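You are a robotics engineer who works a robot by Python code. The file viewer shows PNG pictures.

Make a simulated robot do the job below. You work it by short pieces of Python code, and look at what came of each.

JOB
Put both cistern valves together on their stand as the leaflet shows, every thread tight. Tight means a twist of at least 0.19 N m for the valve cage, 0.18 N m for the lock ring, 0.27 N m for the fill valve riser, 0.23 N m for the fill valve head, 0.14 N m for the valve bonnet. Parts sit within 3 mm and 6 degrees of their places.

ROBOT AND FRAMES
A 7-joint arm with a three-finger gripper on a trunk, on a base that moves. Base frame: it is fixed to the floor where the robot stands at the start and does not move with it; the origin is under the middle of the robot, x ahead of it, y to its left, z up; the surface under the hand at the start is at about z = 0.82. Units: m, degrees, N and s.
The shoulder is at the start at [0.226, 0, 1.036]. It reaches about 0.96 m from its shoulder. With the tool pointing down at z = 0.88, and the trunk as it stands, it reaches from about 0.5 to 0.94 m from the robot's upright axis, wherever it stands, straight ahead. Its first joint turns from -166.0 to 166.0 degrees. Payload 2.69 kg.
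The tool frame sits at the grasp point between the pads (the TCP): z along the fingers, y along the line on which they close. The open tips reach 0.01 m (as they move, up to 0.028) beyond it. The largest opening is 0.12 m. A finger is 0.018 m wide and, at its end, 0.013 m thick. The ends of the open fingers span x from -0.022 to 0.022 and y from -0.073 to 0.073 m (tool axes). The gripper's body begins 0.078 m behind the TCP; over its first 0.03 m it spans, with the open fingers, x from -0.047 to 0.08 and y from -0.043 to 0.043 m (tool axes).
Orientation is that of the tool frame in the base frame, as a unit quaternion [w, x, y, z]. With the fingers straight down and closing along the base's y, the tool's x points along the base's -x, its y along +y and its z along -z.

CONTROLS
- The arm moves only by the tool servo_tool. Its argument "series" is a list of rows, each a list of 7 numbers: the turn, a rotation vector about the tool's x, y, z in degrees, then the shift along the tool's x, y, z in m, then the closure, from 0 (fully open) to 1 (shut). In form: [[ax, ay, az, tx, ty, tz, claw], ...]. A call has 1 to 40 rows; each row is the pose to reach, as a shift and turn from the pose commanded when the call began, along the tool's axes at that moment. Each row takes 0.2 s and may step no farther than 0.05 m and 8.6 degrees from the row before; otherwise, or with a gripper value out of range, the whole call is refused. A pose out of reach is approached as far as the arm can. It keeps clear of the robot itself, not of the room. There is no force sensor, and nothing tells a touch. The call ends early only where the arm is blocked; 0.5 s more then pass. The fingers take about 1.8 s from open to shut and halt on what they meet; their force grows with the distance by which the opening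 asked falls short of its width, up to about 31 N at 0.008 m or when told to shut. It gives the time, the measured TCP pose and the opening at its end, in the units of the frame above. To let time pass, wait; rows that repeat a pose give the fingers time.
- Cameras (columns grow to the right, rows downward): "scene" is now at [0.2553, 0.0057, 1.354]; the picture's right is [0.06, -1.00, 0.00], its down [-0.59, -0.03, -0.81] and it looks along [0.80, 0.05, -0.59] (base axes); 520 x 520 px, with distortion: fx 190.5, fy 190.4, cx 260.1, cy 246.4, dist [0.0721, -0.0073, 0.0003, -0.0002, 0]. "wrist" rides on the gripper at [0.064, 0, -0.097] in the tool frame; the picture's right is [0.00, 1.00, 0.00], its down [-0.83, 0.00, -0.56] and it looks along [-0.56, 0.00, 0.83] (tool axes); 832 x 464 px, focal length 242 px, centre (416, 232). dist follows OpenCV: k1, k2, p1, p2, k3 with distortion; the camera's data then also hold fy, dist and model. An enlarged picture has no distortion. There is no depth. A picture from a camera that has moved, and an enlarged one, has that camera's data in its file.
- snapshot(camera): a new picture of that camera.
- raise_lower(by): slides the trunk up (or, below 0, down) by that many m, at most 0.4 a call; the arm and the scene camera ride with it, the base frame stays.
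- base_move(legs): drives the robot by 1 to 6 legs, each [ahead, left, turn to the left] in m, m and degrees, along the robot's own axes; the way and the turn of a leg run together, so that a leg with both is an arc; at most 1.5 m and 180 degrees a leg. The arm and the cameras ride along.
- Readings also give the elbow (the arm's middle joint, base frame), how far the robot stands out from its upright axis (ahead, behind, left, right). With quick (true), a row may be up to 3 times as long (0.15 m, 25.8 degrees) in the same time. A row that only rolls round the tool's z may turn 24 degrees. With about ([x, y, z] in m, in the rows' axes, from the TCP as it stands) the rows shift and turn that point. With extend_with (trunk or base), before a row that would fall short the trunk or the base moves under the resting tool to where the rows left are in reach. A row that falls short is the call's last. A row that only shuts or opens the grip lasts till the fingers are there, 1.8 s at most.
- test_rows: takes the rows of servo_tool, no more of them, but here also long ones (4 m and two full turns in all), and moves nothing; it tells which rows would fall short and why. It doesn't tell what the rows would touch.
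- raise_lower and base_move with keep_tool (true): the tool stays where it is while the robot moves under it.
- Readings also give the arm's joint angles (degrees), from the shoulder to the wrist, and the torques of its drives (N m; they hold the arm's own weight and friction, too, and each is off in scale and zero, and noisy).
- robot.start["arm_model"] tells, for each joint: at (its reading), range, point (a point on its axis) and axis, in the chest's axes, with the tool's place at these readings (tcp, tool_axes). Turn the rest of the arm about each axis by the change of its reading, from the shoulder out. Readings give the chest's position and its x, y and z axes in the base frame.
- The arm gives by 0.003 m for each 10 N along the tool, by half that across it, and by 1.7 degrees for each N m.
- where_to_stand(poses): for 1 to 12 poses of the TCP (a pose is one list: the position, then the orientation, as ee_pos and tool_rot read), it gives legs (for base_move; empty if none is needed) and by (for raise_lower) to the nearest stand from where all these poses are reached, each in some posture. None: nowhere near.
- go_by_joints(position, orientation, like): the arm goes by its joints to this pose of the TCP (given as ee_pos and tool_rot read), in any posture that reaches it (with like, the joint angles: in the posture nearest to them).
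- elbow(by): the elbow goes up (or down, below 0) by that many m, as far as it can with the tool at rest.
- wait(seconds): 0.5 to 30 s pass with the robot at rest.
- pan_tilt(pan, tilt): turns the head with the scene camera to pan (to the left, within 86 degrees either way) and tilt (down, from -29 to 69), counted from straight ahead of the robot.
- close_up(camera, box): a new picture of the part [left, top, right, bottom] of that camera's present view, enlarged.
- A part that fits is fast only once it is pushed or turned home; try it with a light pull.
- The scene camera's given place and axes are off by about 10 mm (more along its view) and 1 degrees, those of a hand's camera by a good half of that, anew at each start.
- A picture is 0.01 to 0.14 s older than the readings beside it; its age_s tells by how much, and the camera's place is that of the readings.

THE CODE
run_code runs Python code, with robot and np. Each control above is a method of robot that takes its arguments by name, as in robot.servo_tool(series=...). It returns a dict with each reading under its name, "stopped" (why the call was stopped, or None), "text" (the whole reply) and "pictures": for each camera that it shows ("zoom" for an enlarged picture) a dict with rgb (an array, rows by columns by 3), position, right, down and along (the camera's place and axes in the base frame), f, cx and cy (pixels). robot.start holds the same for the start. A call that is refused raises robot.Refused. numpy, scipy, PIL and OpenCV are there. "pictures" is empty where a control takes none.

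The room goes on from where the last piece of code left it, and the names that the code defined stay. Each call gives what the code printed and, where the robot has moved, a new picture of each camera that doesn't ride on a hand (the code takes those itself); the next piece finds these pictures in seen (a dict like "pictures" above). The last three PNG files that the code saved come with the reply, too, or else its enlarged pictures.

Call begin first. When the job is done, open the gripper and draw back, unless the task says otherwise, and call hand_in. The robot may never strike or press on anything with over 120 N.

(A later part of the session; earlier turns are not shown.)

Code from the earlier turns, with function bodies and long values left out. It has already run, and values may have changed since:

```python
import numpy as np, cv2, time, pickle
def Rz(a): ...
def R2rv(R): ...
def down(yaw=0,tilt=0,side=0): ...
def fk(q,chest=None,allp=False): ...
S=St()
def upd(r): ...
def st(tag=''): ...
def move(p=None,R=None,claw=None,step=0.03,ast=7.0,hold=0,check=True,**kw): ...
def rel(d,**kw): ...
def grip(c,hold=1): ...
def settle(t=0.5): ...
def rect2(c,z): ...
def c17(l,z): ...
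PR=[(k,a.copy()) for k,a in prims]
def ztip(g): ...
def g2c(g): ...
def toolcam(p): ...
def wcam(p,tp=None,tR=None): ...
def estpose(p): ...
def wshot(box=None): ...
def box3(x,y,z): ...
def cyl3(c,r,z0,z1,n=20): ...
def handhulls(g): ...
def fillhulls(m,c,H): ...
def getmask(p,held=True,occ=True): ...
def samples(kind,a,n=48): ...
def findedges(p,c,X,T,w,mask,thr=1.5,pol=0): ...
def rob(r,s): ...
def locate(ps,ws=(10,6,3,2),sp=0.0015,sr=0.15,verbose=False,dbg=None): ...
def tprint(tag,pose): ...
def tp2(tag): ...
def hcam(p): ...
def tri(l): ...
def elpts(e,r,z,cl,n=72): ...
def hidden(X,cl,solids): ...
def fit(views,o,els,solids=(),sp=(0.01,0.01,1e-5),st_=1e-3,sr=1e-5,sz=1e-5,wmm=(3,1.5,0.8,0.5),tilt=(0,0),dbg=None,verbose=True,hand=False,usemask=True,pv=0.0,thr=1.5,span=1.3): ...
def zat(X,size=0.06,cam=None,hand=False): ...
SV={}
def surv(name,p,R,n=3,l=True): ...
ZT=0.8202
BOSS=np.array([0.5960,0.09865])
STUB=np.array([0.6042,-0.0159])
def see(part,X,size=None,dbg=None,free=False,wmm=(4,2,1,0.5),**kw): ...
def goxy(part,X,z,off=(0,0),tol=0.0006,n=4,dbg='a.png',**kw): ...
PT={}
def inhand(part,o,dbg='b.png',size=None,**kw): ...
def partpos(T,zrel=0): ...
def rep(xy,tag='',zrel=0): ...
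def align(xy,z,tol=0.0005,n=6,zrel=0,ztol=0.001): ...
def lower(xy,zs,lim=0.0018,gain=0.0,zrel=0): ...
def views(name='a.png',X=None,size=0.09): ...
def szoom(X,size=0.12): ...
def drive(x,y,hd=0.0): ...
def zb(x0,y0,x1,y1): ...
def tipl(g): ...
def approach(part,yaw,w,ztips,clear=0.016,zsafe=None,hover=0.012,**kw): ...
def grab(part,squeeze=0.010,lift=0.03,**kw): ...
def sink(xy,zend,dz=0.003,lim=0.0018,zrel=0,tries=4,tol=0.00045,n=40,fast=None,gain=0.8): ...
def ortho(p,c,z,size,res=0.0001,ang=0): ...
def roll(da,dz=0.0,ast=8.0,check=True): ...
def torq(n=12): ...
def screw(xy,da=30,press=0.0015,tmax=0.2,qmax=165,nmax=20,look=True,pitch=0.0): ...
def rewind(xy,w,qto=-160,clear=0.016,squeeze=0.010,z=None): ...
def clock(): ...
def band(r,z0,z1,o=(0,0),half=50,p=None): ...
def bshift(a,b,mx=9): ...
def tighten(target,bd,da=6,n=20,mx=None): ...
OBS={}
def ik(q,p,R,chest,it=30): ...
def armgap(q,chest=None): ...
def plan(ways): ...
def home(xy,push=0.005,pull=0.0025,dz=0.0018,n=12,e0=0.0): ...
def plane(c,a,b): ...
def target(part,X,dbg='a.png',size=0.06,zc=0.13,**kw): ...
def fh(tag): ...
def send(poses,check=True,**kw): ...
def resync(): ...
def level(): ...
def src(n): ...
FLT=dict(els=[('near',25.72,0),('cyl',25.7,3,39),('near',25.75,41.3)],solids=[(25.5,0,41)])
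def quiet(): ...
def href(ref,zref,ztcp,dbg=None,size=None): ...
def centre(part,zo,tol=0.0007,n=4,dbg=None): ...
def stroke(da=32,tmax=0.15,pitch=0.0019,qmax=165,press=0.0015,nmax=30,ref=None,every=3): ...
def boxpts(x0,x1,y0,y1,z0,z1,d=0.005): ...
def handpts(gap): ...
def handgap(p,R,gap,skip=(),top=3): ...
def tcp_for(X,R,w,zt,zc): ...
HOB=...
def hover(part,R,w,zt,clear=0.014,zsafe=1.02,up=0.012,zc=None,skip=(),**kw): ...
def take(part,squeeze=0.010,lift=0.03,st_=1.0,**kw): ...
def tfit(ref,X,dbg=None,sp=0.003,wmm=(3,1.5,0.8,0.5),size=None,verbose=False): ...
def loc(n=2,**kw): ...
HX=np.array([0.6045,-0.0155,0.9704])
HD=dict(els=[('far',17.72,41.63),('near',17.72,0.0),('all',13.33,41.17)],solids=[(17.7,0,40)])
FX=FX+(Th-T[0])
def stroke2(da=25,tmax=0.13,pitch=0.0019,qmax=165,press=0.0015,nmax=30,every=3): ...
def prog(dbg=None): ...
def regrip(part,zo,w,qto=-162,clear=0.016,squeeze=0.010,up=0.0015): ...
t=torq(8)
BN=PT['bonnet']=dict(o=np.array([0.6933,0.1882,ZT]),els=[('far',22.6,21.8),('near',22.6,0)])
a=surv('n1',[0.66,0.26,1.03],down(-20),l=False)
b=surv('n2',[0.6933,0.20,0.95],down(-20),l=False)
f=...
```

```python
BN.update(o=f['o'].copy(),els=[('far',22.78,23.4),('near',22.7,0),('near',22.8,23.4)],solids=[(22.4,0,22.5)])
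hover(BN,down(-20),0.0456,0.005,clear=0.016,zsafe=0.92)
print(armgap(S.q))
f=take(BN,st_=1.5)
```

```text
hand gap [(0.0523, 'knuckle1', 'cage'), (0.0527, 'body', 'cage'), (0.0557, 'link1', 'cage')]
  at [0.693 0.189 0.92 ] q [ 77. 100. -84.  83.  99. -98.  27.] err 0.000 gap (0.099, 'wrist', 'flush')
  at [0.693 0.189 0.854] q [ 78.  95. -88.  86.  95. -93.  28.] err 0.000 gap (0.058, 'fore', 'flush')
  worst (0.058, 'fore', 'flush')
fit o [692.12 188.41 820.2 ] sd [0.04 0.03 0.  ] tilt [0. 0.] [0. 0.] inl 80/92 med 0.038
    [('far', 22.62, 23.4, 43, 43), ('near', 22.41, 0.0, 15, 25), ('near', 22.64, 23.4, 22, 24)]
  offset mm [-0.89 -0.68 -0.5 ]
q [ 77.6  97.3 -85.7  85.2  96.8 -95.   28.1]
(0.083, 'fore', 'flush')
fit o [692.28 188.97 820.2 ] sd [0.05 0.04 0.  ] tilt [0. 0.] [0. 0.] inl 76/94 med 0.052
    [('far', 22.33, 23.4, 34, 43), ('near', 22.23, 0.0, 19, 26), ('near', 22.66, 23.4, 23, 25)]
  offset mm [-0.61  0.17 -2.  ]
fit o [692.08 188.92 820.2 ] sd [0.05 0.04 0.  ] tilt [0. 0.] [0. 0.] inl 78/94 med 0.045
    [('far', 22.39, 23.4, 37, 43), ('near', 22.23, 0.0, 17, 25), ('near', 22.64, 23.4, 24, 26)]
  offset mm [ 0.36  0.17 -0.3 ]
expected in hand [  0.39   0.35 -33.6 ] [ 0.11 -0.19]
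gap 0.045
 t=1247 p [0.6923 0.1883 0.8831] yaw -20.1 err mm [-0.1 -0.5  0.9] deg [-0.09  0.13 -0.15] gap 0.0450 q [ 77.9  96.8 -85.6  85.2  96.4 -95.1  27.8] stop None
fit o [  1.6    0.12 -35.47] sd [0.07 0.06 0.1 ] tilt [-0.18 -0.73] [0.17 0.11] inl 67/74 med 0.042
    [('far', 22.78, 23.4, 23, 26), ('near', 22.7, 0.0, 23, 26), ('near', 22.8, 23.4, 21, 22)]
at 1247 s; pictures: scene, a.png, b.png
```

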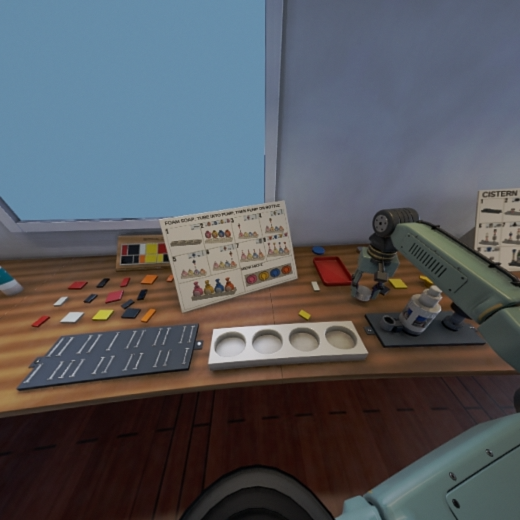

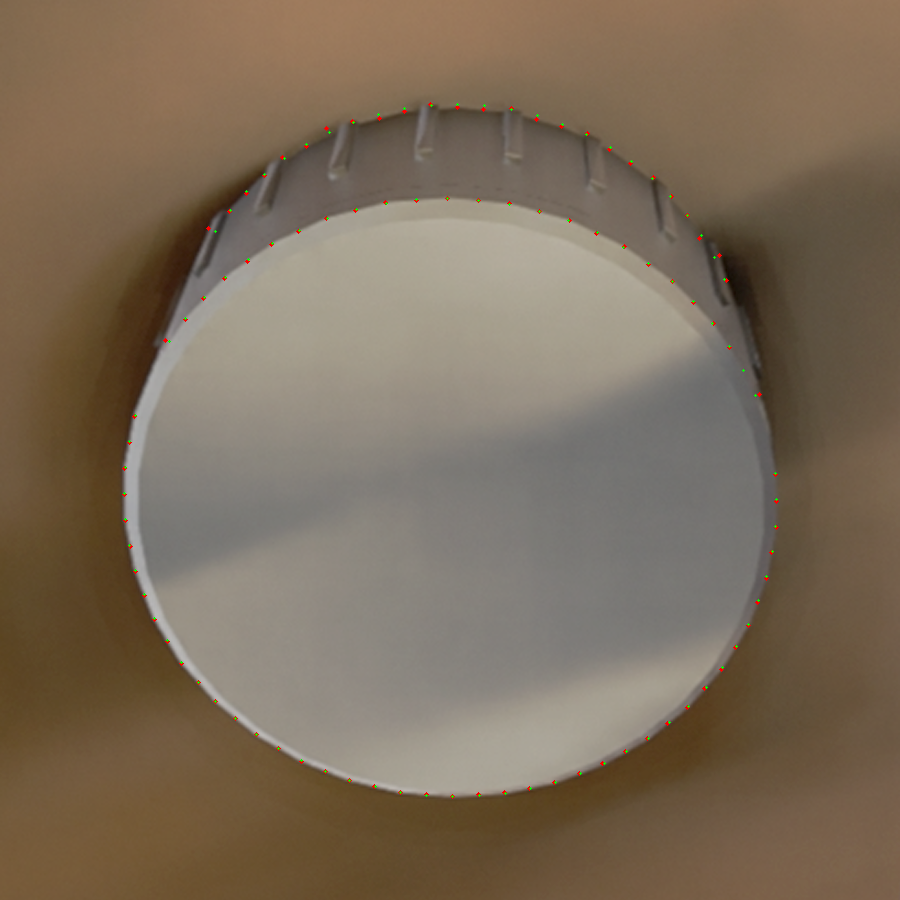

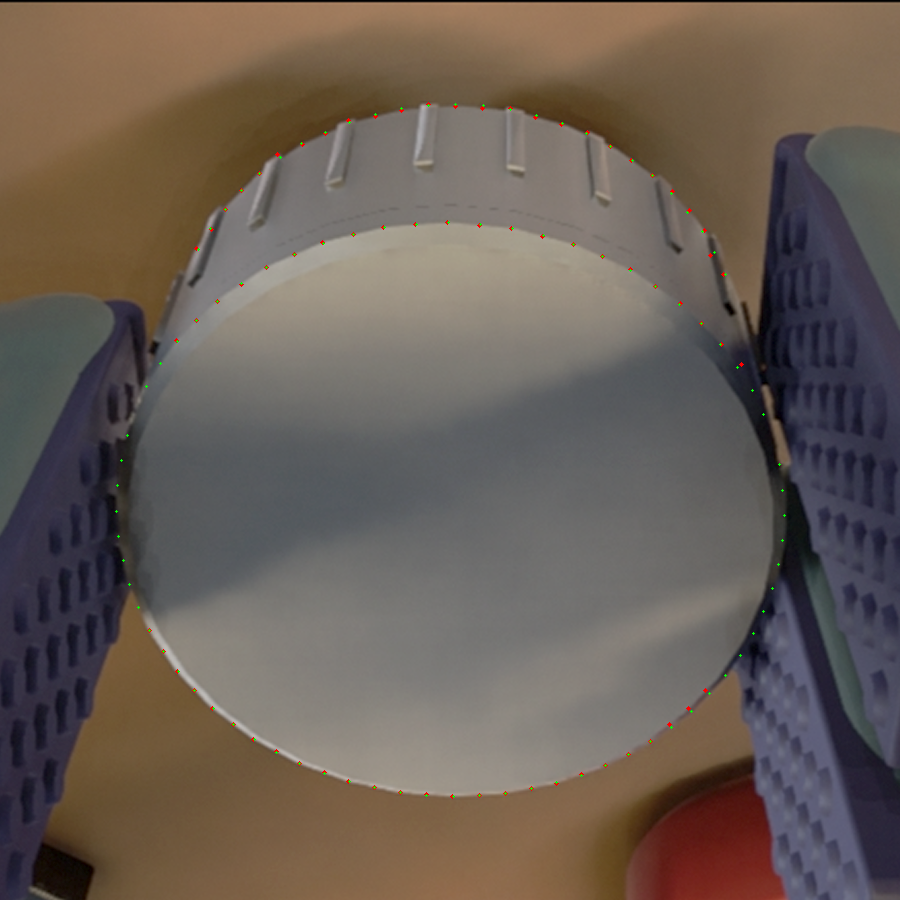

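```python
ph=S.pic
for zz in (-0.0336,-0.0345):
    f=fit([ph],[0.0005,0.0002,zz],BN['els'],BN['solids'],sp=(0.003,0.003,1e-5),sr=0.0005,sz=[0.002,1e-5,0.002],st_=0.2,hand=True,wmm=(2,1,0.6,0.4))
f=fit([SV['n1'],SV['n2'],SV['t1'],SV['s1']],BN['o'],BN['els'],BN['solids'],sr=0.0005,sz=[0.002,1e-5,0.002],pv=0.0007,dbg='a.png',wmm=(3,2,1,0.5))
move([S.cp[0],S.cp[1]+0.02,1.0],step=0.02); move([0.60,0.40,1.085],down(4)); drive(0.0,0.06,0)
```

```text
fit o [  0.85   0.22 -33.6 ] sd [0.19 0.05 0.  ] tilt [-0.03 -0.02] [0.13 0.2 ] inl 67/74 med 0.039
    [('far', 22.57, 22.56, 24, 26), ('near', 22.59, 0.0, 22, 26), ('near', 22.75, 22.3, 21, 22)]
fit o [  1.28   0.19 -34.5 ] sd [0.19 0.05 0.  ] tilt [-0.03 -0.01] [0.13 0.2 ] inl 66/74 med 0.041
    [('far', 22.68, 22.83, 23, 26), ('near', 22.72, 0.0, 22, 26), ('near', 22.89, 22.48, 21, 22)]
fit o [693.21 188.56 820.2 ] sd [0.53 0.52 0.  ] tilt [0. 0.] [0. 0.] inl 102/118 med 0.040
    [('far', 22.9, 23.01, 30, 30), ('near', 22.71, 0.0, 31, 43), ('near', 23.02, 23.3, 41, 45)]
base [0.0049, 0.0552, 0.2] stop None tcp [ 0.6076 -0.0566  1.0818] yaw 4.5 [0.653, 0.306, 0.306, 0.386]
at 1256 s; pictures: scene, a.png
```

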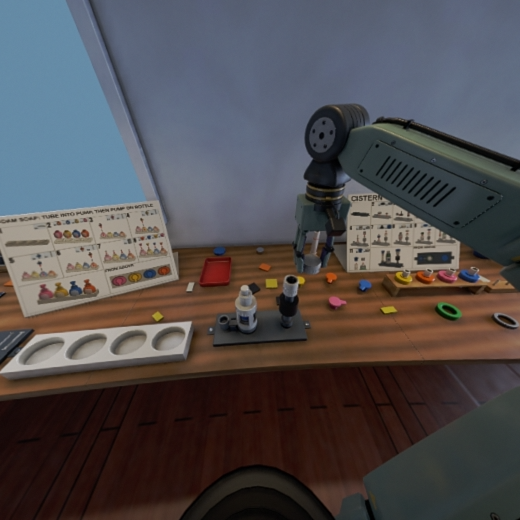

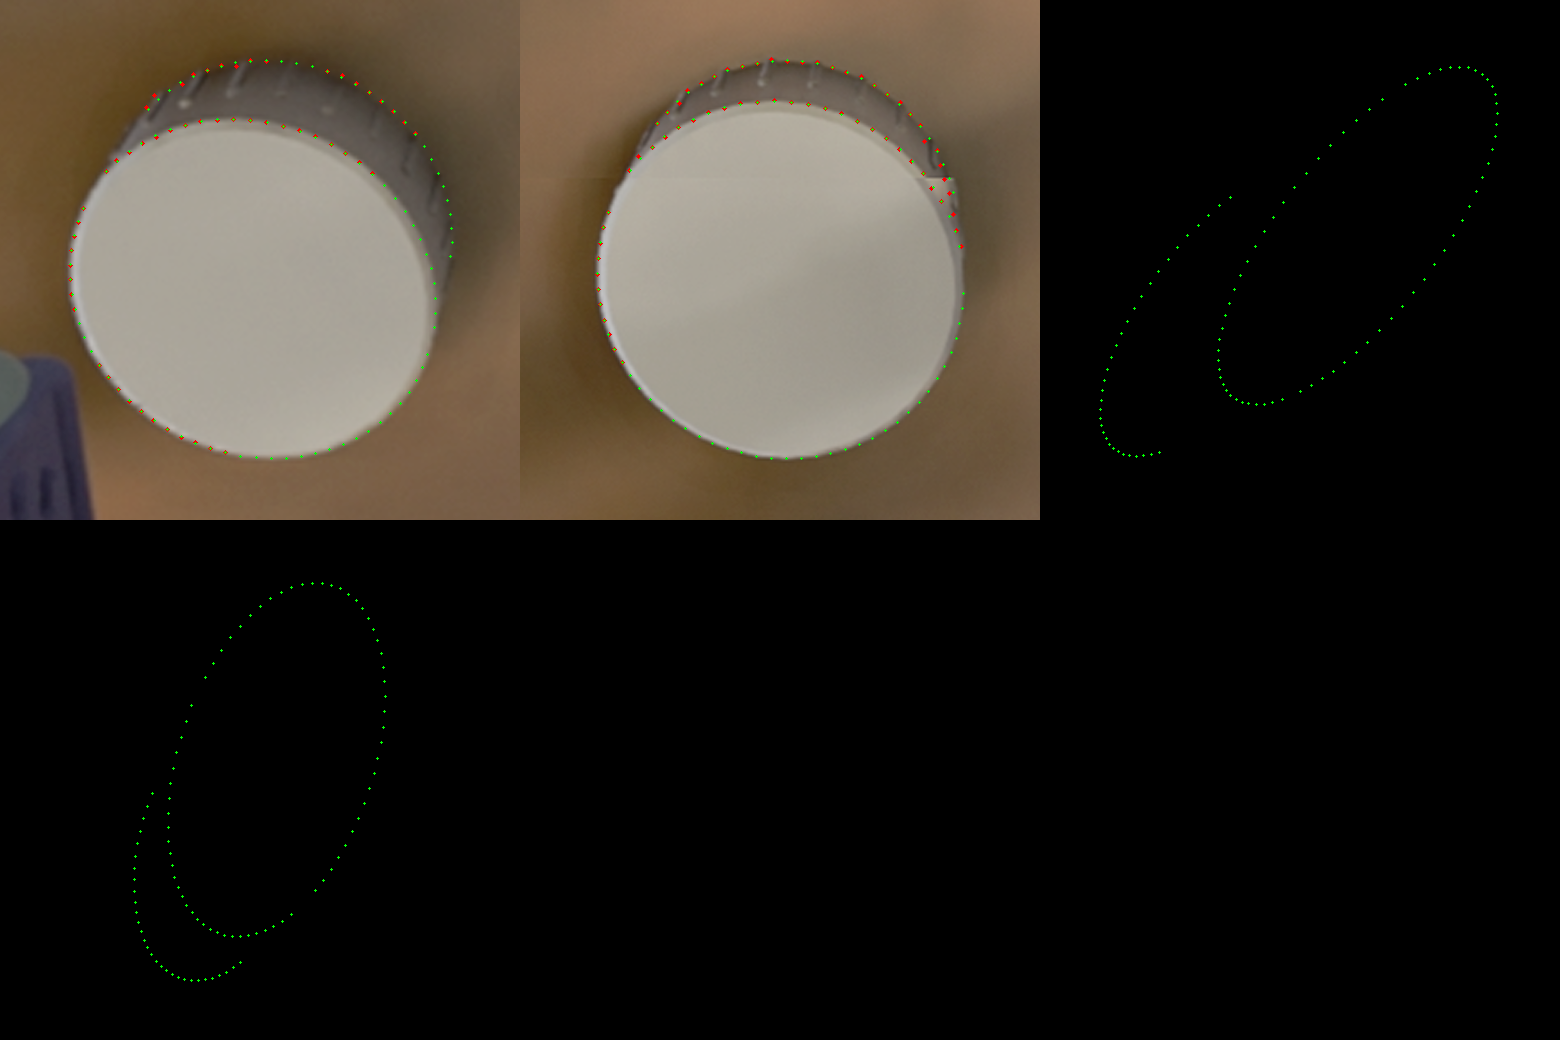

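```python
BN.update(els=[('far',22.6,22.6),('near',22.6,0),('near',22.76,22.35)],solids=[(22.3,0,22)])
f=inhand(BN,[0.0009,0.0002,-0.0338],st_=0.3,dbg=None)
move([STUB[0],STUB[1],1.085]); roll(S.q[6]+160); 
u=S.cR@np.array([1.,0,0]); rel(-u*0.03); settle(); resync(); st()
S.ref=None; T=loc(); print('plate',T[0])
HD['solids']=[(17.7,0,40),(6,32,49)]
S.ref=(HD,HX); T=loc(dbg='a.png',verbose=True); print('head',T[0]); Th=T[0].copy()
S.ref=(FLT,FX); T=loc(verbose=True); print('float',T[0])
FX2=FX+(Th-T[0]); print('FX',FX,FX2); S.ref=(FLT,FX2)
align(HX[:2],1.030,tol=0.0007,n=4); align(HX[:2],1.0165,tol=0.0005,n=5)
views('b.png',np.r_[STUB,1.012],0.08)
```

```text
fit o [  0.93   0.26 -33.74] sd [0.07 0.05 0.09] tilt [ 0.01 -0.03] [0.15 0.11] inl 66/72 med 0.042
    [('far', 22.6, 22.6, 26, 26), ('near', 22.6, 0.0, 22, 26), ('near', 22.76, 22.35, 18, 20)]
 t=1265 p [ 0.5788 -0.0301  1.086 ] yaw -153.3 err mm [-0.4 -0.3  0.2] deg [-0.02  0.11 -0.17] gap 0.0450 q [  74.7  107.8  -55.5  112.5  122.1 -112.5 -156.7] stop None
plate [ 0.5799 -0.0283  1.0907]
fit o [ -29.08   -0.61 -113.54] sd [0.04 0.05 0.13] tilt [0.06 0.09] [0.08 0.06] inl 127/136 med 0.036
    [('far', 17.72, 41.63, 41, 46), ('near', 17.72, 0.0, 15, 18), ('all', 13.33, 41.17, 71, 72)]
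head [ 0.5789 -0.0294  1.0839]
fit o [ -28.78   -1.13 -184.02] sd [0.05 0.05 1.52] tilt [ 0.06 -0.15] [0.09 0.09] inl 31/36 med 0.060
    [('near', 25.72, 0.0, 0, 0), ('cyl', 25.7, 3.0, 27, 32), ('near', 25.75, 41.3, 4, 4)]
float [ 0.5793 -0.0294  1.086 ]
FX [ 0.6044 -0.015   0.902 ] [ 0.604  -0.015   0.8999]
align part off mm [-26.31 -14.5 ] z 1051.42 lean [ 0.05 -0.09] | true-cmd [-0.3  0.4 -0.6] tau [13.26  7.99 -4.37 -0.07] gap 0.045 inl 30/36 [0.05 0.05 1.5 ]
align part off mm [0.11 1.46] z 1026.38 lean [ 0.05 -0.09] | true-cmd [-0.2  1.8 -4.3] tau [13.85  7.91 -4.14  0.01] gap 0.045 inl 72/78 [0.05 0.03 0.36]
align part off mm [-0.89 -0.4 ] z 1029.26 lean [ 0.05 -0.09] | true-cmd [-1.1  1.4 -5. ] tau [14.51  7.69 -4.86 -0.01] gap 0.045 inl 69/77 [0.05 0.03 0.39]
align part off mm [-0.39  0.92] z 1030.65 lean [ 0.05 -0.09] | true-cmd [-1.3  2.4 -4.2] tau [14.25  7.93 -4.14  0.05] gap 0.045 inl 65/75 [0.06 0.03 0.39]
align part off mm [-0.41  0.89] z 1030.55 lean [ 0.05 -0.09] | true-cmd [-1.3  2.4 -4.3] tau [14.25  7.93 -4.14  0.05] gap 0.045 inl 66/75 [0.06 0.03 0.39]
align part off mm [-0.29  0.39] z 1016.19 lean [ 0.05 -0.09] | true-cmd [-1.6  2.8 -4.6] tau [14.49  7.51 -4.36  0.02] gap 0.045 inl 70/77 [0.06 0.03 0.36]
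at 1268 s; pictures: scene, a.png, b.png
```

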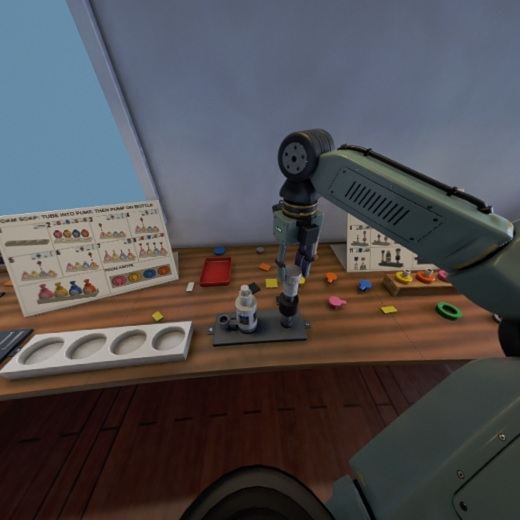

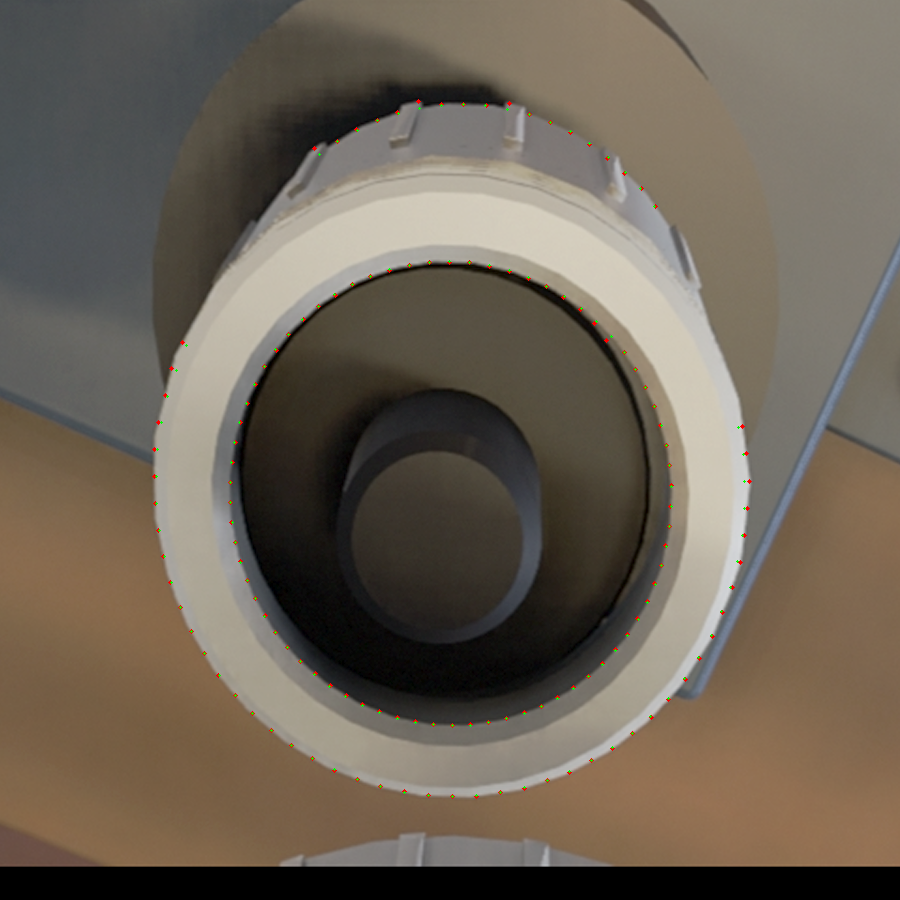

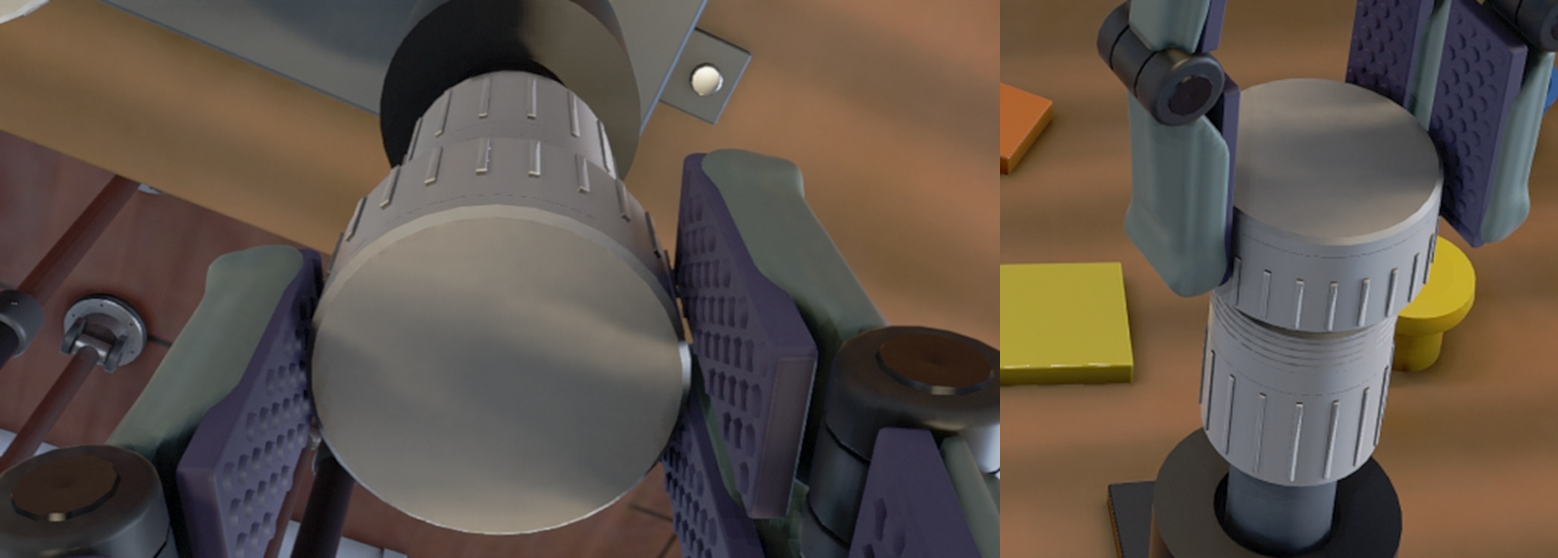

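```python
FX=np.array([0.6042,-0.0150,0.902]); S.ref=(FLT,FX); b=rep(HX[:2])
p=S.pic; p['ep'],p['eR']=S.T
f=fit([p],HX,[('near',17.72,0.0),('cyl',17.9,2,12)],sp=(0.003,0.003,1e-5),wmm=(2,1,0.6,0.4))
ok=sink(HX[:2],0.996,dz=0.002,lim=0.0033,tries=1,tol=0.0004); print(ok)
views('b.png',np.r_[STUB,1.012],0.08)
```

```text
part off mm [-0.06  0.43] z 1018.21 lean [ 0.05 -0.09] | true-cmd [-1.4  2.8 -2.6] tau [14.49  7.51 -4.36  0.02] gap 0.045 inl 71/78 [0.06 0.03 0.36]
fit o [604.48 -15.36 970.4 ] sd [0.03 0.03 0.  ] tilt [0. 0.] [0. 0.] inl 32/35 med 0.038
    [('near', 17.72, 0.0, 24, 27), ('cyl', 17.9, 2.0, 8, 8)]
to 1016.2 part off mm [ 0.03 -0.69] z 1016.93 lean [ 0.05 -0.09] | true-cmd [-1.3  2.  -1.9] tau [14.01  7.88 -4.23 -0.03] gap 0.045 inl 72/77 [0.06 0.03 0.37]
to 1014.2 part off mm [-0.19  0.02] z 1015.54 lean [ 0.05 -0.09] | true-cmd [-1.5  2.2 -1.3] tau [14.41  8.31 -3.88 -0.05] gap 0.045 inl 74/79 [0.05 0.03 0.34]
to 1012.2 part off mm [-1.07 -0.76] z 1013.45 lean [ 0.05 -0.09] | true-cmd [-2.4  1.4 -1.3] tau [13.55  8.18 -4.53 -0.08] gap 0.045 inl 65/75 [0.06 0.03 0.38]
to 1010.2 part off mm [-0.55  0.57] z 1010.92 lean [ 0.05 -0.09] | true-cmd [-2.7  2.1 -1.9] tau [14.02  8.23 -4.09 -0.01] gap 0.045 inl 76/79 [0.05 0.03 0.33]
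to 1008.2 part off mm [-0.06  0.08] z 1008.97 lean [ 0.05 -0.09] | true-cmd [-2.7  2.1 -1.8] tau [13.97  8.26 -4.04 -0.1 ] gap 0.045 inl 69/75 [0.06 0.03 0.34]
to 1006.2 part off mm [0.04 0.12] z 1008.92 lean [ 0.05 -0.09] | true-cmd [-2.6  2.1  0.1] tau [12.99  6.35 -3.06  0.03] gap 0.045 inl 69/76 [0.06 0.03 0.34]
to 1004.2 part off mm [0.08 0.16] z 1008.96 lean [ 0.05 -0.09] | true-cmd [-2.5  2.2  2.2] tau [13.08  4.87 -2.06  0.04] gap 0.045 inl 67/74 [0.06 0.03 0.35]
to 1008.7 part off mm [0.09 0.14] z 1008.96 lean [ 0.05 -0.09] | true-cmd [-2.4  2.3 -2.3] tau [13.28  7.67 -4.45 -0.03] gap 0.045 inl 74/79 [0.05 0.03 0.33]
to 1006.7 part off mm [0.02 0.14] z 1008.93 lean [ 0.05 -0.09] | true-cmd [-2.5  2.3 -0.3] tau [13.19  6.9  -3.41  0.02] gap 0.045 inl 75/79 [0.05 0.03 0.33]
to 1004.7 part off mm [0.07 0.14] z 1008.87 lean [ 0.05 -0.09] | true-cmd [-2.4  2.3  1.6] tau [12.29  5.28 -2.97 -0.12] gap 0.045 inl 75/79 [0.05 0.03 0.33]
  held up at 1008.9
False
at 1273 s; pictures: scene, b.png
```

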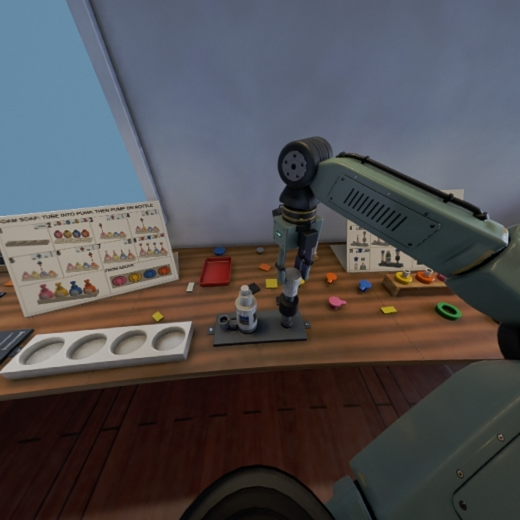

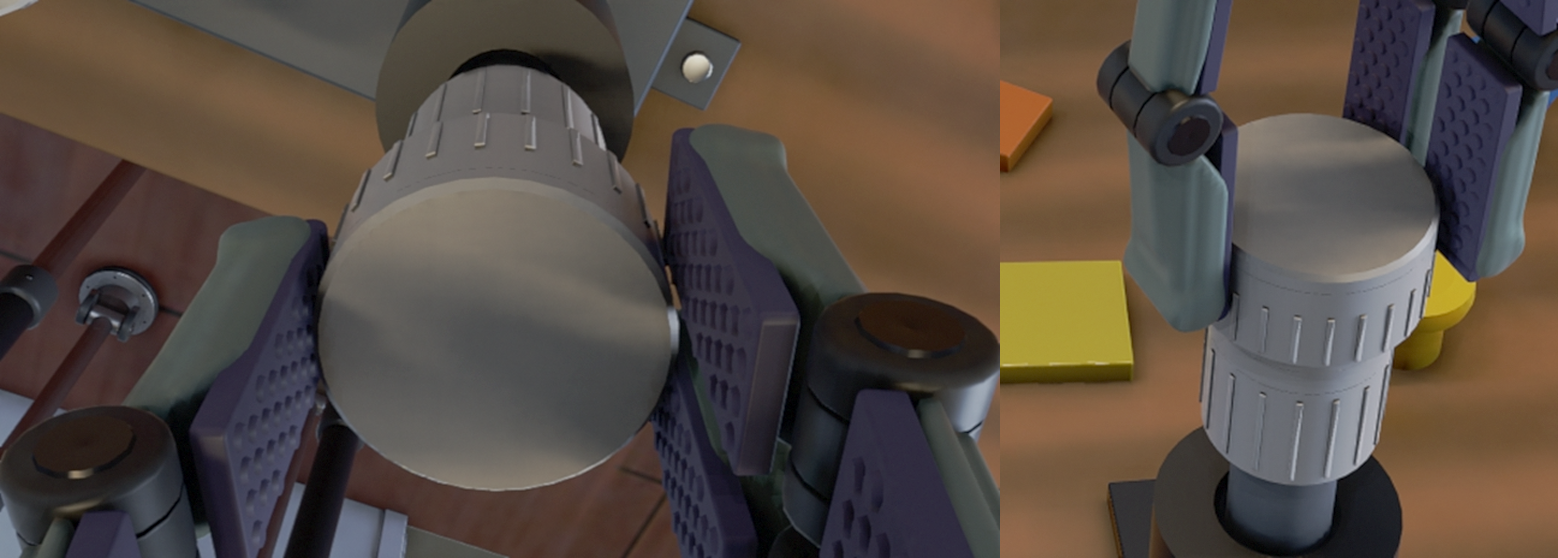

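```python
S.turned=0; rel([-0.0006,0.0003,0.0018])
print(stroke2(da=25,press=0,every=2,tmax=0.16))
quiet()
```

```text
turned 25 q7 -134 tq 0.03 (-0.01) tau [13.1  7.4 -3.3] 
turned 50 q7 -111 tq 0.04 (0.05) tau [12.6  7.1 -3.5] part [ 604.61  -15.6  1009.09] lean [-0.  -0.1] true-cmd [-1.6  1.   0.3] 69/79
turned 75 q7 -86 tq 0.07 (0.11) tau [12.3  6.7 -3. ] 
turned 100 q7 -62 tq 0.07 (0.06) tau [12.9  7.7 -3.8] part [ 604.52  -16.01 1008.31] lean [-0.1 -0. ] true-cmd [-2.2 -0.  -0.2] 76/79
turned 125 q7 -36 tq 0.02 (-0.05) tau [12.5  7.3 -4.8] 
turned 150 q7 -11 tq 0.08 (0.10) tau [13.   8.1 -5.8] part [ 603.67  -16.35 1008.58] lean [-0.1  0.1] true-cmd [-3.8 -0.4  0.3] 77/80
turned 175 q7 14 tq 0.04 (0.04) tau [12.7  7.9 -5.8] 
turned 200 q7 39 tq 0.06 (0.11) tau [12.9  7.8 -6.6] part [ 602.78  -15.73 1009.81] lean [-0.   0.1] true-cmd [-5.2  0.8  1.8] 59/80
turned 225 q7 64 tq 0.04 (0.12) tau [12.9  7.5 -6.2] 
turned 250 q7 89 tq 0.02 (-0.04) tau [12.9  7.3 -6.7] part [ 603.28  -14.58 1008.21] lean [0.1 0.1] true-cmd [-4.7  2.7  0.5] 72/77
turned 275 q7 113 tq 0.09 (0.15) tau [12.4  7.4 -5.9] 
turned 300 q7 139 tq 0.02 (0.04) tau [12.3  6.8 -6.4] part [ 604.24  -14.77 1007.79] lean [ 0.1 -0. ] true-cmd [-3.   3.   0.3] 72/79
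turned 325 q7 163 tq 0.03 (0.07) tau [13.   7.8 -6.3] 
end
at 1296 s; pictures: scene, x.png
```

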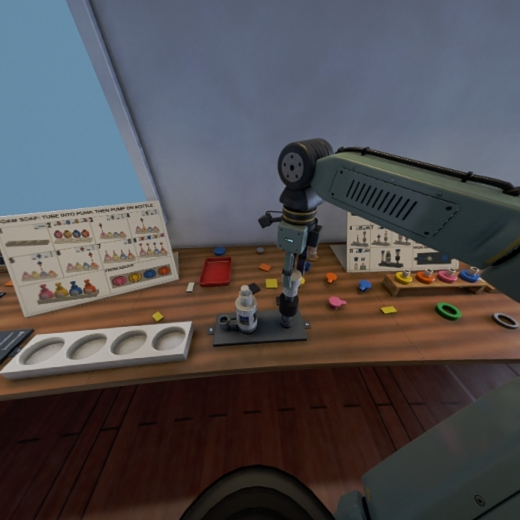

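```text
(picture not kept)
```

```python
for k in range(4):
    regrip(BN,-0.0338,0.0452,clear=0.016)
    f=inhand(BN,[0,0,-0.0338],st_=0.4,sp=(0.003,0.003,0.003),dbg=None,verbose=False)
    S.eo=np.array([HX[0],HX[1],S.p[2]-0.001])-S.cp; rep(HX[:2],'start')
    r=stroke2(da=18,press=0.0012,every=6,tmax=0.14); print(r)
    if r!='end': break
views('b.png',np.r_[STUB,1.012],0.08)
```

```text
centre [  1.46   0.34 -34.07] 86 94
  centre [  0.17  -0.14 -34.09] 88 95
regrip gap 0.0452 q7 -156.4
start part off mm [-0.15  0.1 ] z 1007.04 lean [-0.08 -0.1 ] | true-cmd [-1.6  2.5 -1.2] tau [14.2   7.4  -4.44  0.04] gap 0.0452 inl 76/79 [0.05 0.03 0.33]
turned 343 q7 -140 tq 0.04 (0.08) tau [13.5  7.  -3.5] 
turned 361 q7 -124 tq 0.03 (0.05) tau [13.1  6.9 -3.9] 
turned 379 q7 -108 tq 0.07 (0.01) tau [12.3  6.8 -3.9] 
turned 397 q7 -89 tq 0.05 (0.04) tau [12.   6.7 -3.7] 
turned 415 q7 -72 tq 0.03 (0.01) tau [12.7  7.5 -3.9] 
turned 433 q7 -53 tq 0.09 (0.04) tau [12.6  7.2 -3.9] part [ 604.61  -15.41 1006.42] lean [-0.1  0.1] true-cmd [-1.2  2.3 -0. ] 75/79
turned 451 q7 -35 tq 0.08 (0.08) tau [13.1  8.  -5.2] 
turned 469 q7 -18 tq 0.06 (0.08) tau [13.2  7.  -5.2] 
turned 487 q7 0 tq 0.04 (0.00) tau [12.4  7.3 -4.3] 
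turned 505 q7 18 tq 0.06 (0.03) tau [12.3  6.7 -3.6] 
turned 523 q7 36 tq 0.01 (0.00) tau [12.6  7.4 -4.3] 
turned 541 q7 54 tq -0.00 (0.01) tau [11.8  7.5 -4.7] part [ 603.98  -15.49 1006.52] lean [0.1 0. ] true-cmd [-2.1  2.1  0.6] 70/77
turned 559 q7 72 tq 0.01 (0.06) tau [12.1  6.6 -5.8] 
turned 577 q7 90 tq 0.03 (0.08) tau [12.6  6.4 -5.9] 
turned 595 q7 108 tq 0.04 (0.06) tau [13.1  6.6 -5.9] 
turned 613 q7 126 tq 0.02 (0.04) tau [13.   6.8 -5.7] 
turned 631 q7 144 tq -0.00 (-0.03) tau [12.9  7.3 -5.9] 
turned 649 q7 162 tq 0.05 (-0.05) tau [12.5  5.6 -5.2] part [ 604.74  -14.82 1006.02] lean [-0.  -0.1] true-cmd [-1.4  3.1  0.7] 73/79
end
  centre [  0.13  -0.8  -34.79] 90 94
  centre [ -0.27   0.51 -34.74] 88 96
regrip gap 0.0451 q7 -156.5
start part off mm [-0.33  0.13] z 1005.26 lean [-0.28  0.03] | true-cmd [-1.6  1.8 -0.9] tau [13.98  7.74 -3.58 -0.07] gap 0.0451 inl 68/74 [0.06 0.03 0.35]
turned 667 q7 -140 tq 0.03 (0.04) tau [12.3  6.4 -3.4] 
turned 685 q7 -124 tq 0.04 (0.03) tau [13.2  7.7 -3.5] 
turned 703 q7 -107 tq 0.01 (-0.03) tau [12.5  7.  -2.9] 
turned 721 q7 -89 tq 0.06 (0.07) tau [12.8  7.5 -3.6] 
turned 739 q7 -72 tq 0.02 (-0.02) tau [12.3  7.4 -3.1] 
turned 757 q7 -54 tq 0.00 (0.08) tau [12.4  7.1 -4.5] part [ 604.7   -15.33 1004.61] lean [0.1 0.3] true-cmd [-0.7  2.1  0.2] 74/79
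turned 775 q7 -36 tq 0.04 (0.00) tau [12.3  6.3 -3.4] 
turned 793 q7 -18 tq 0.04 (0.06) tau [12.5  6.3 -3.7] 
turned 811 q7 0 tq 0.03 (0.06) tau [11.8  6.6 -3.7] 
turned 829 q7 18 tq 0.04 (0.04) tau [11.8  6.6 -4.3] 
turned 847 q7 36 tq 0.05 (0.08) tau [11.6  6.8 -4.6] 
turned 865 q7 54 tq 0.02 (0.04) tau [12.2  7.5 -4.2] part [ 603.95  -15.34 1004.78] lean [ 0.2 -0.2] true-cmd [-1.3  1.6  0.9] 70/77
turned 883 q7 73 tq -0.00 (-0.04) tau [12.8  6.8 -4.4] 
turned 901 q7 91 tq -0.00 (0.04) tau [11.9  7.3 -3.8] 
turned 919 q7 109 tq 0.11 (0.08) tau [12.5  6.2 -3.8] 
turned 937 q7 127 tq 0.04 (0.00) tau [12.2  6.4 -4.2] 
turned 955 q7 144 tq 0.06 (0.05) tau [12.3  6.3 -3.6] 
turned 973 q7 162 tq 0.00 (0.03) tau [12.8  6.6 -4.2] part [ 604.67  -15.09 1003.81] lean [-0.2 -0.1] true-cmd [-1.1  1.9  0.5] 72/79
end
  centre [ -1.41   0.14 -34.52] 86 95
  centre [  0.99   0.15 -35.64] 85 94
  centre [ -0.02  -0.35 -34.01] 86 94
regrip gap 0.0453 q7 -156.4
start part off mm [-0.03  0.11] z 1003.71 lean [-0.19 -0.06] | true-cmd [-2.   1.9 -0.7] tau [14.32  7.9  -4.44  0.01] gap 0.0453 inl 70/76 [0.05 0.03 0.34]
turned 991 q7 -140 tq 0.05 (0.06) tau [13.3  6.3 -3. ] 
turned 1009 q7 -124 tq 0.04 (0.01) tau [13.   6.4 -3.4] 
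turned 1027 q7 -108 tq 0.04 (-0.03) tau [12.5  6.5 -4.4] 
turned 1045 q7 -89 tq 0.07 (0.08) tau [13.1  7.6 -4.1] 
turned 1063 q7 -72 tq 0.16 (0.16) tau [12.6  6.5 -3.4] 
torque
at 1400 s; pictures: scene, b.png
```

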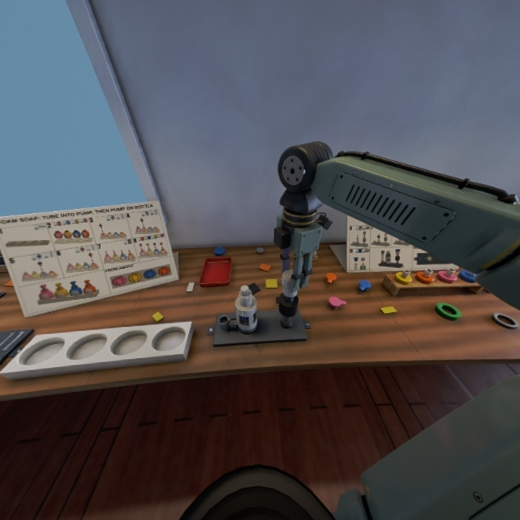

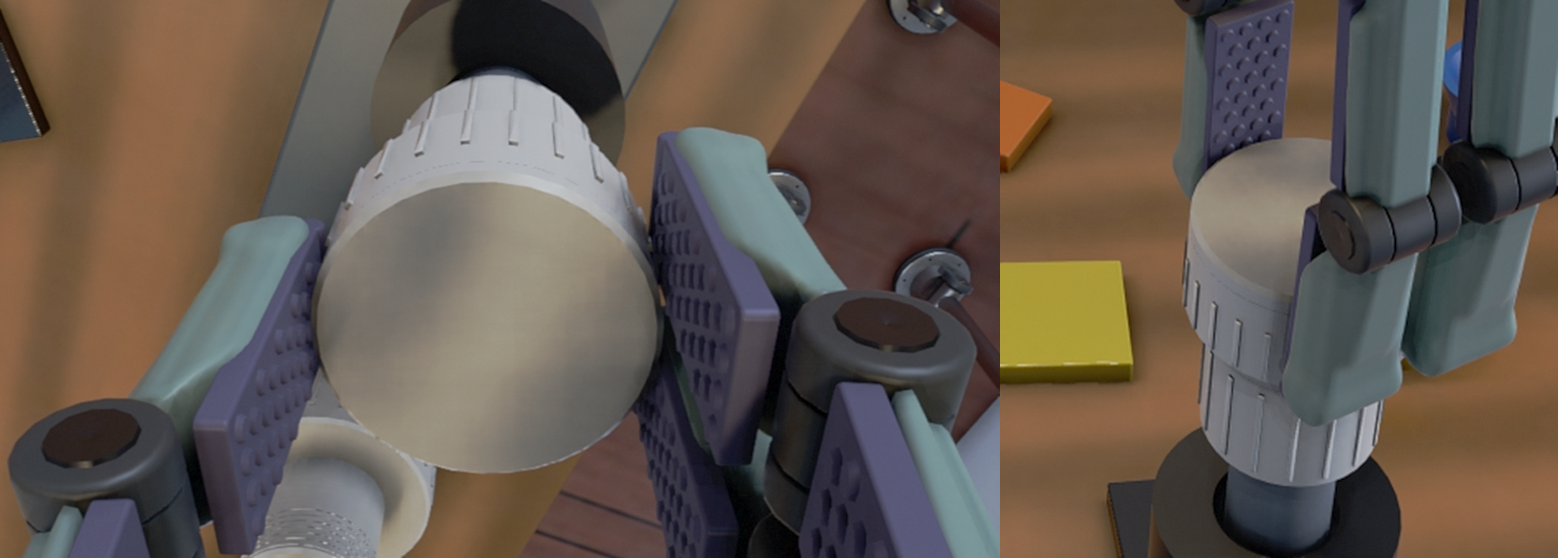

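```python
code='''
def snug(goal,bd,bd2=None,da=3,n=15,half=35):
    a,p=band(*bd,half=half); a2=band(*bd2,half=half)[0] if bd2 else None
    for k in range(n):
        if S.q[6]+da>168: print('wrist at its end'); return False
        move(R=Rz(-da)@S.cR); S.turned+=da; T=[S.tau[6]-S.t0]
        for j in range(5): upd(robot.servo_tool(series=[[0,0,0,0,0,0,S.claw]])); T.append(S.tau[6]-S.t0)
        b,p=band(*bd,half=half); s=bshift(a,b,da+2); a=b; s2=''
        if bd2: b2=band(*bd2,half=half)[0]; s2='below moved %.2f (%.2f)'%bshift(a2,b2,da+2); a2=b2
        print('turned',round(S.turned),'q7',S.q[6],np.round(T,2),'mean %.3f'%np.mean(T),'slip %.2f (%.2f)'%s,s2)
        if np.mean(T)>goal: return True
    return False
'''
open('lib26.py','w').write(code); exec(code)
zo=S.ho[2]
print(snug(0.25,(0.023,zo+0.002,zo+0.011),(0.018,zo-0.031,zo-0.022),da=3)); rep(HX[:2]); quiet()
```

```text
turned 1066 q7 -68.5 [0.07 0.19 0.23 0.11 0.18 0.16] mean 0.157 slip 0.00 (0.99) below moved 3.00 (0.93)
turned 1069 q7 -65.9 [0.26 0.18 0.19 0.14 0.1  0.22] mean 0.182 slip 0.00 (1.00) below moved 2.75 (0.97)
turned 1072 q7 -62.5 [0.27 0.29 0.19 0.23 0.15 0.3 ] mean 0.238 slip 0.00 (0.99) below moved 2.50 (0.97)
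turned 1075 q7 -59.8 [0.25 0.29 0.26 0.17 0.19 0.21] mean 0.228 slip 0.00 (1.00) below moved 2.75 (0.96)
turned 1078 q7 -56.8 [0.31 0.32 0.27 0.24 0.29 0.15] mean 0.263 slip 0.00 (0.99) below moved 2.75 (0.97)
True
 part off mm [ 0.1  -0.54] z 1002.87 lean [-0.01  0.2 ] | true-cmd [-1.3  1.   0.1] tau [13.09  8.14 -3.72  0.12] gap 0.0453 inl 76/79 [0.05 0.03 0.33]
at 1410 s; pictures: scene, x.png
```

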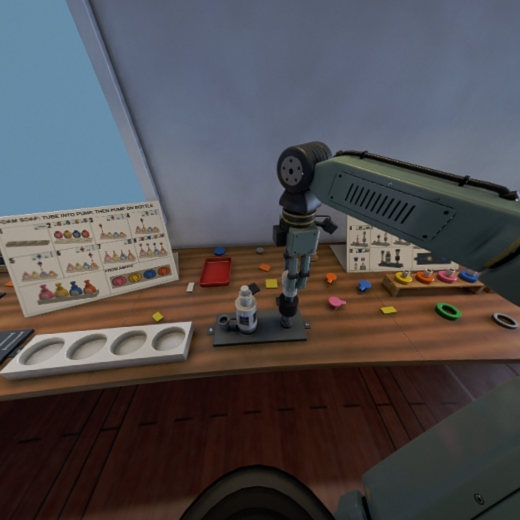

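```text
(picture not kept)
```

```python
rel([0,0,0.001]); move(R=Rz(0.5)@S.cR); grip(g2c(0.062)); S.held=[]; S.ref=None
move([S.cp[0],S.cp[1],1.095],step=0.015); move(R=down(4)); settle(); resync()
OBS['fill']=(STUB,0.024,1.027); HOB['fill']=(STUB,0.0235,1.027); S.occ.append(cyl3(STUB,0.0235,1.002,1.027))
views('b.png',np.r_[STUB,0.99],0.12)
occ=S.occ
f=fit([SV['k2'],SV['k3'],SV['b1'],SV['b2']],[0.963,0.250,ZT],[('far',26,12),('near',26,0),('near',26,12)],sr=0.003,sz=[0.003,1e-5,0.003],pv=0.0007,dbg='a.png',wmm=(6,4,2,1,0.5))
print(S.chest)
```

```text
fit o [973.25 254.28 820.2 ] sd [0.48 0.53 0.  ] tilt [0. 0.] [0. 0.] inl 170/200 med 0.044
    [('far', 26.35, 10.71, 48, 58), ('near', 26.41, 0.0, 61, 71), ('near', 26.43, 0.02, 61, 71)]
(array([0.1305, 0.0561, 1.0371]), array([[ 1.    , -0.0039,  0.    ],
       [ 0.0039,  1.    ,  0.    ],
       [ 0.    ,  0.    ,  1.    ]]))
at 1417 s; pictures: scene, b.png, a.png
```

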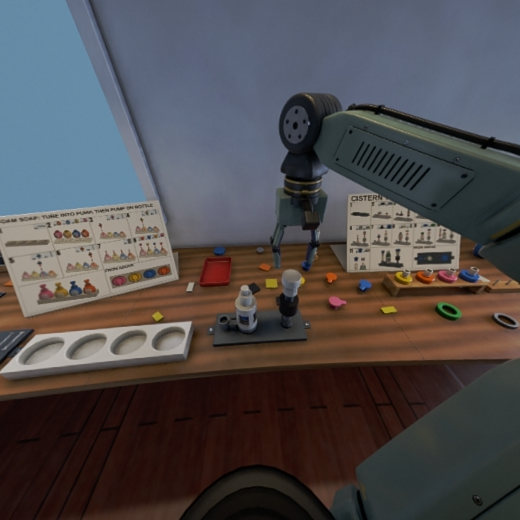

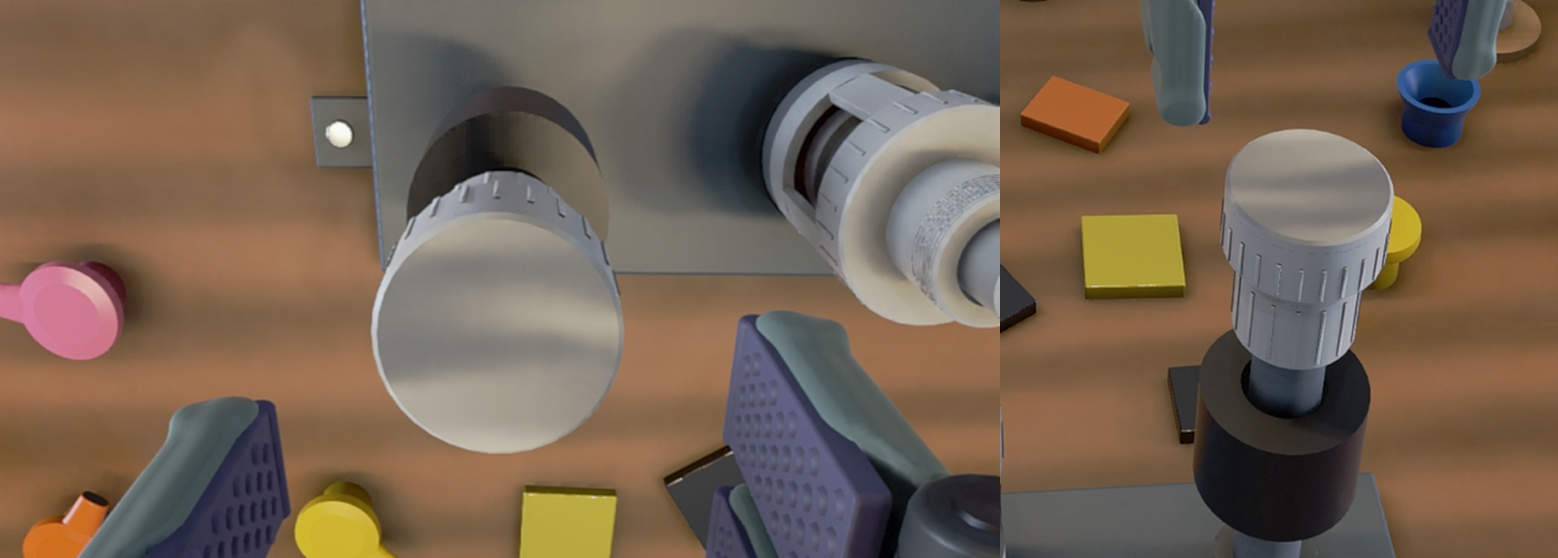

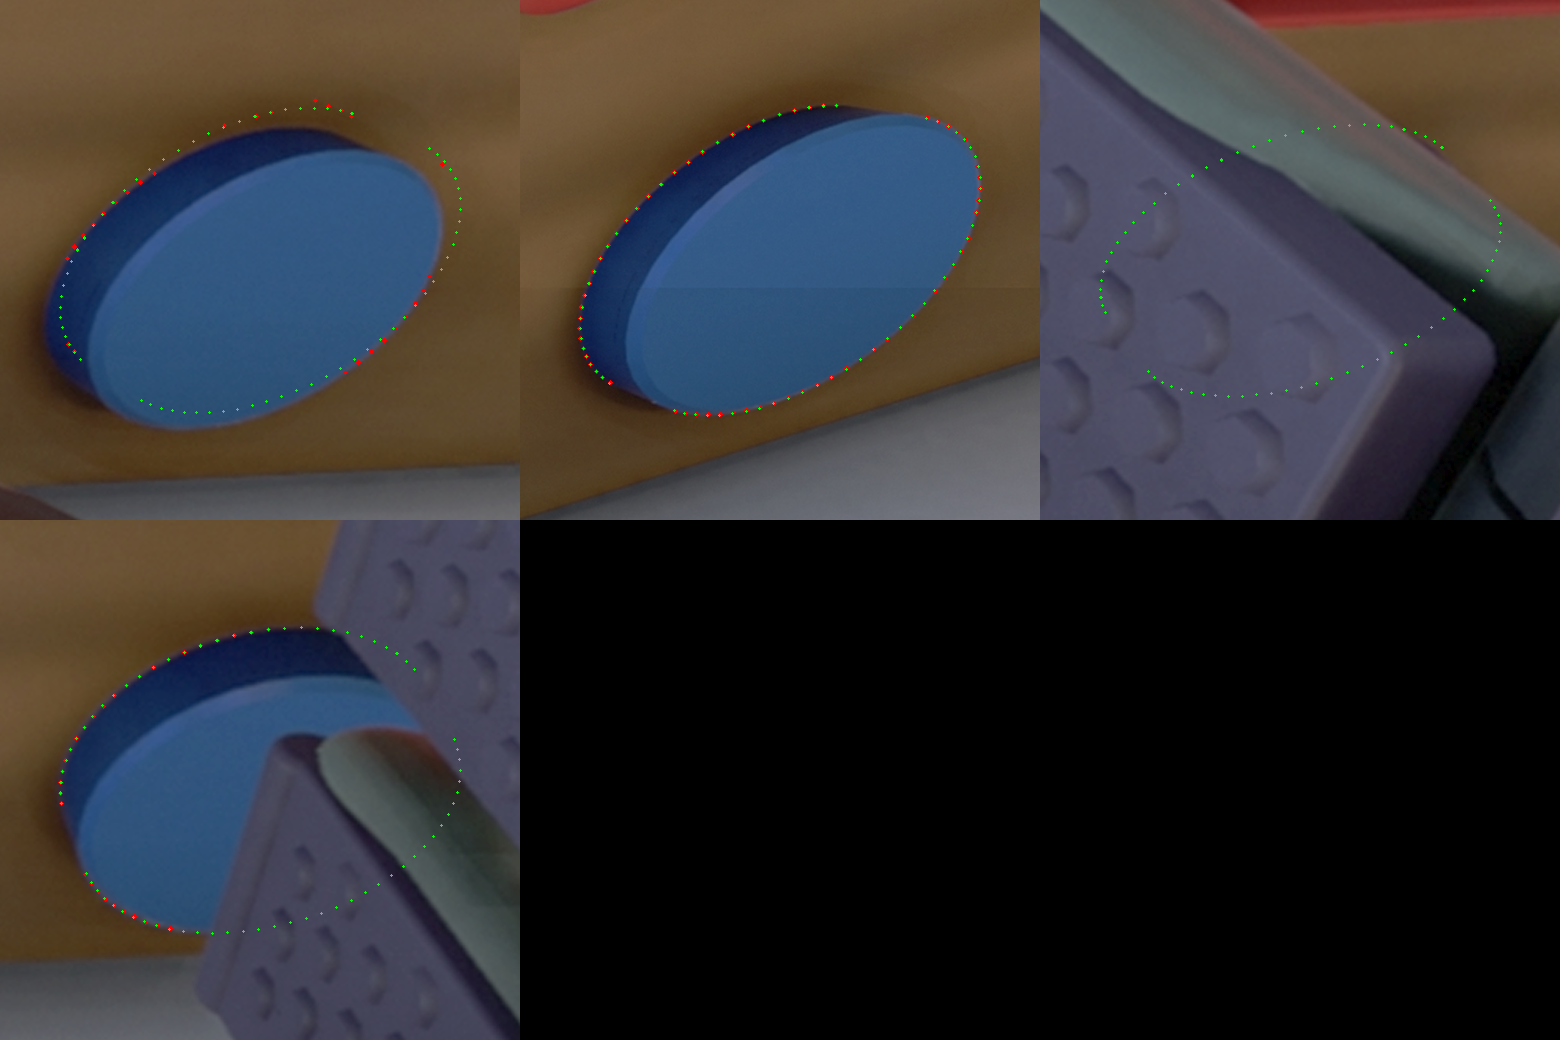

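```python
K=PT['cap']=dict(o=np.array([0.9733,0.2543,ZT]),els=[('far',26.35,10.7),('near',26.4,0),('near',26.4,10.5)],solids=[(26,0,10)])
R=down(4,-7); p=tcp_for(K['o'],R,0.0528,0.0015,0.007); print(p,handgap(p,R,0.066))
ch=S.chest
for bx,by in ((0.12,0.1),(0.12,0.25),(0.12,0.35),(0.12,0.45),(0.15,0.5)):
    c=(ch[0]+[bx-0.005,by-0.055,0],ch[1]); q,e=ik([25,97,-86,70,92.5,-93,42],p,R,c); P_,R_,pts,axs=fk(q,c,True); print(bx,by,np.round(q),'%.3f'%e,armgap(q,c),np.round(pts[3],3))
```

```text
[0.9703 0.2541 0.8521] [(0.0107, 'rear', 'wall'), (0.0133, 'wrist', 'wall'), (0.0221, 'tip2', 'wall')]
0.12 0.1 [ 23.  94. -88.  74.  89. -88.  47.] 0.000 (-0.036, 'upper', 'fill') [ 0.689 -0.007  1.066]
0.12 0.25 [ 40.  94. -87.  80.  89. -88.  36.] 0.000 (-0.008, 'upper', 'fill') [0.644 0.048 1.062]
0.12 0.35 [ 48.  93. -86.  77.  89. -88.  25.] 0.000 (-0.007, 'upper', 'flush') [0.611 0.107 1.057]
0.12 0.45 [ 54.  92. -85.  70.  89. -88.  13.] 0.000 (0.02, 'upper', 'flush') [0.588 0.184 1.052]
0.15 0.5 [ 60.  91. -84.  73.  88. -90.   9.] 0.000 (0.036, 'upper', 'flush') [0.585 0.207 1.046]
at 1417 s; pictures: none, as the robot has not moved
```

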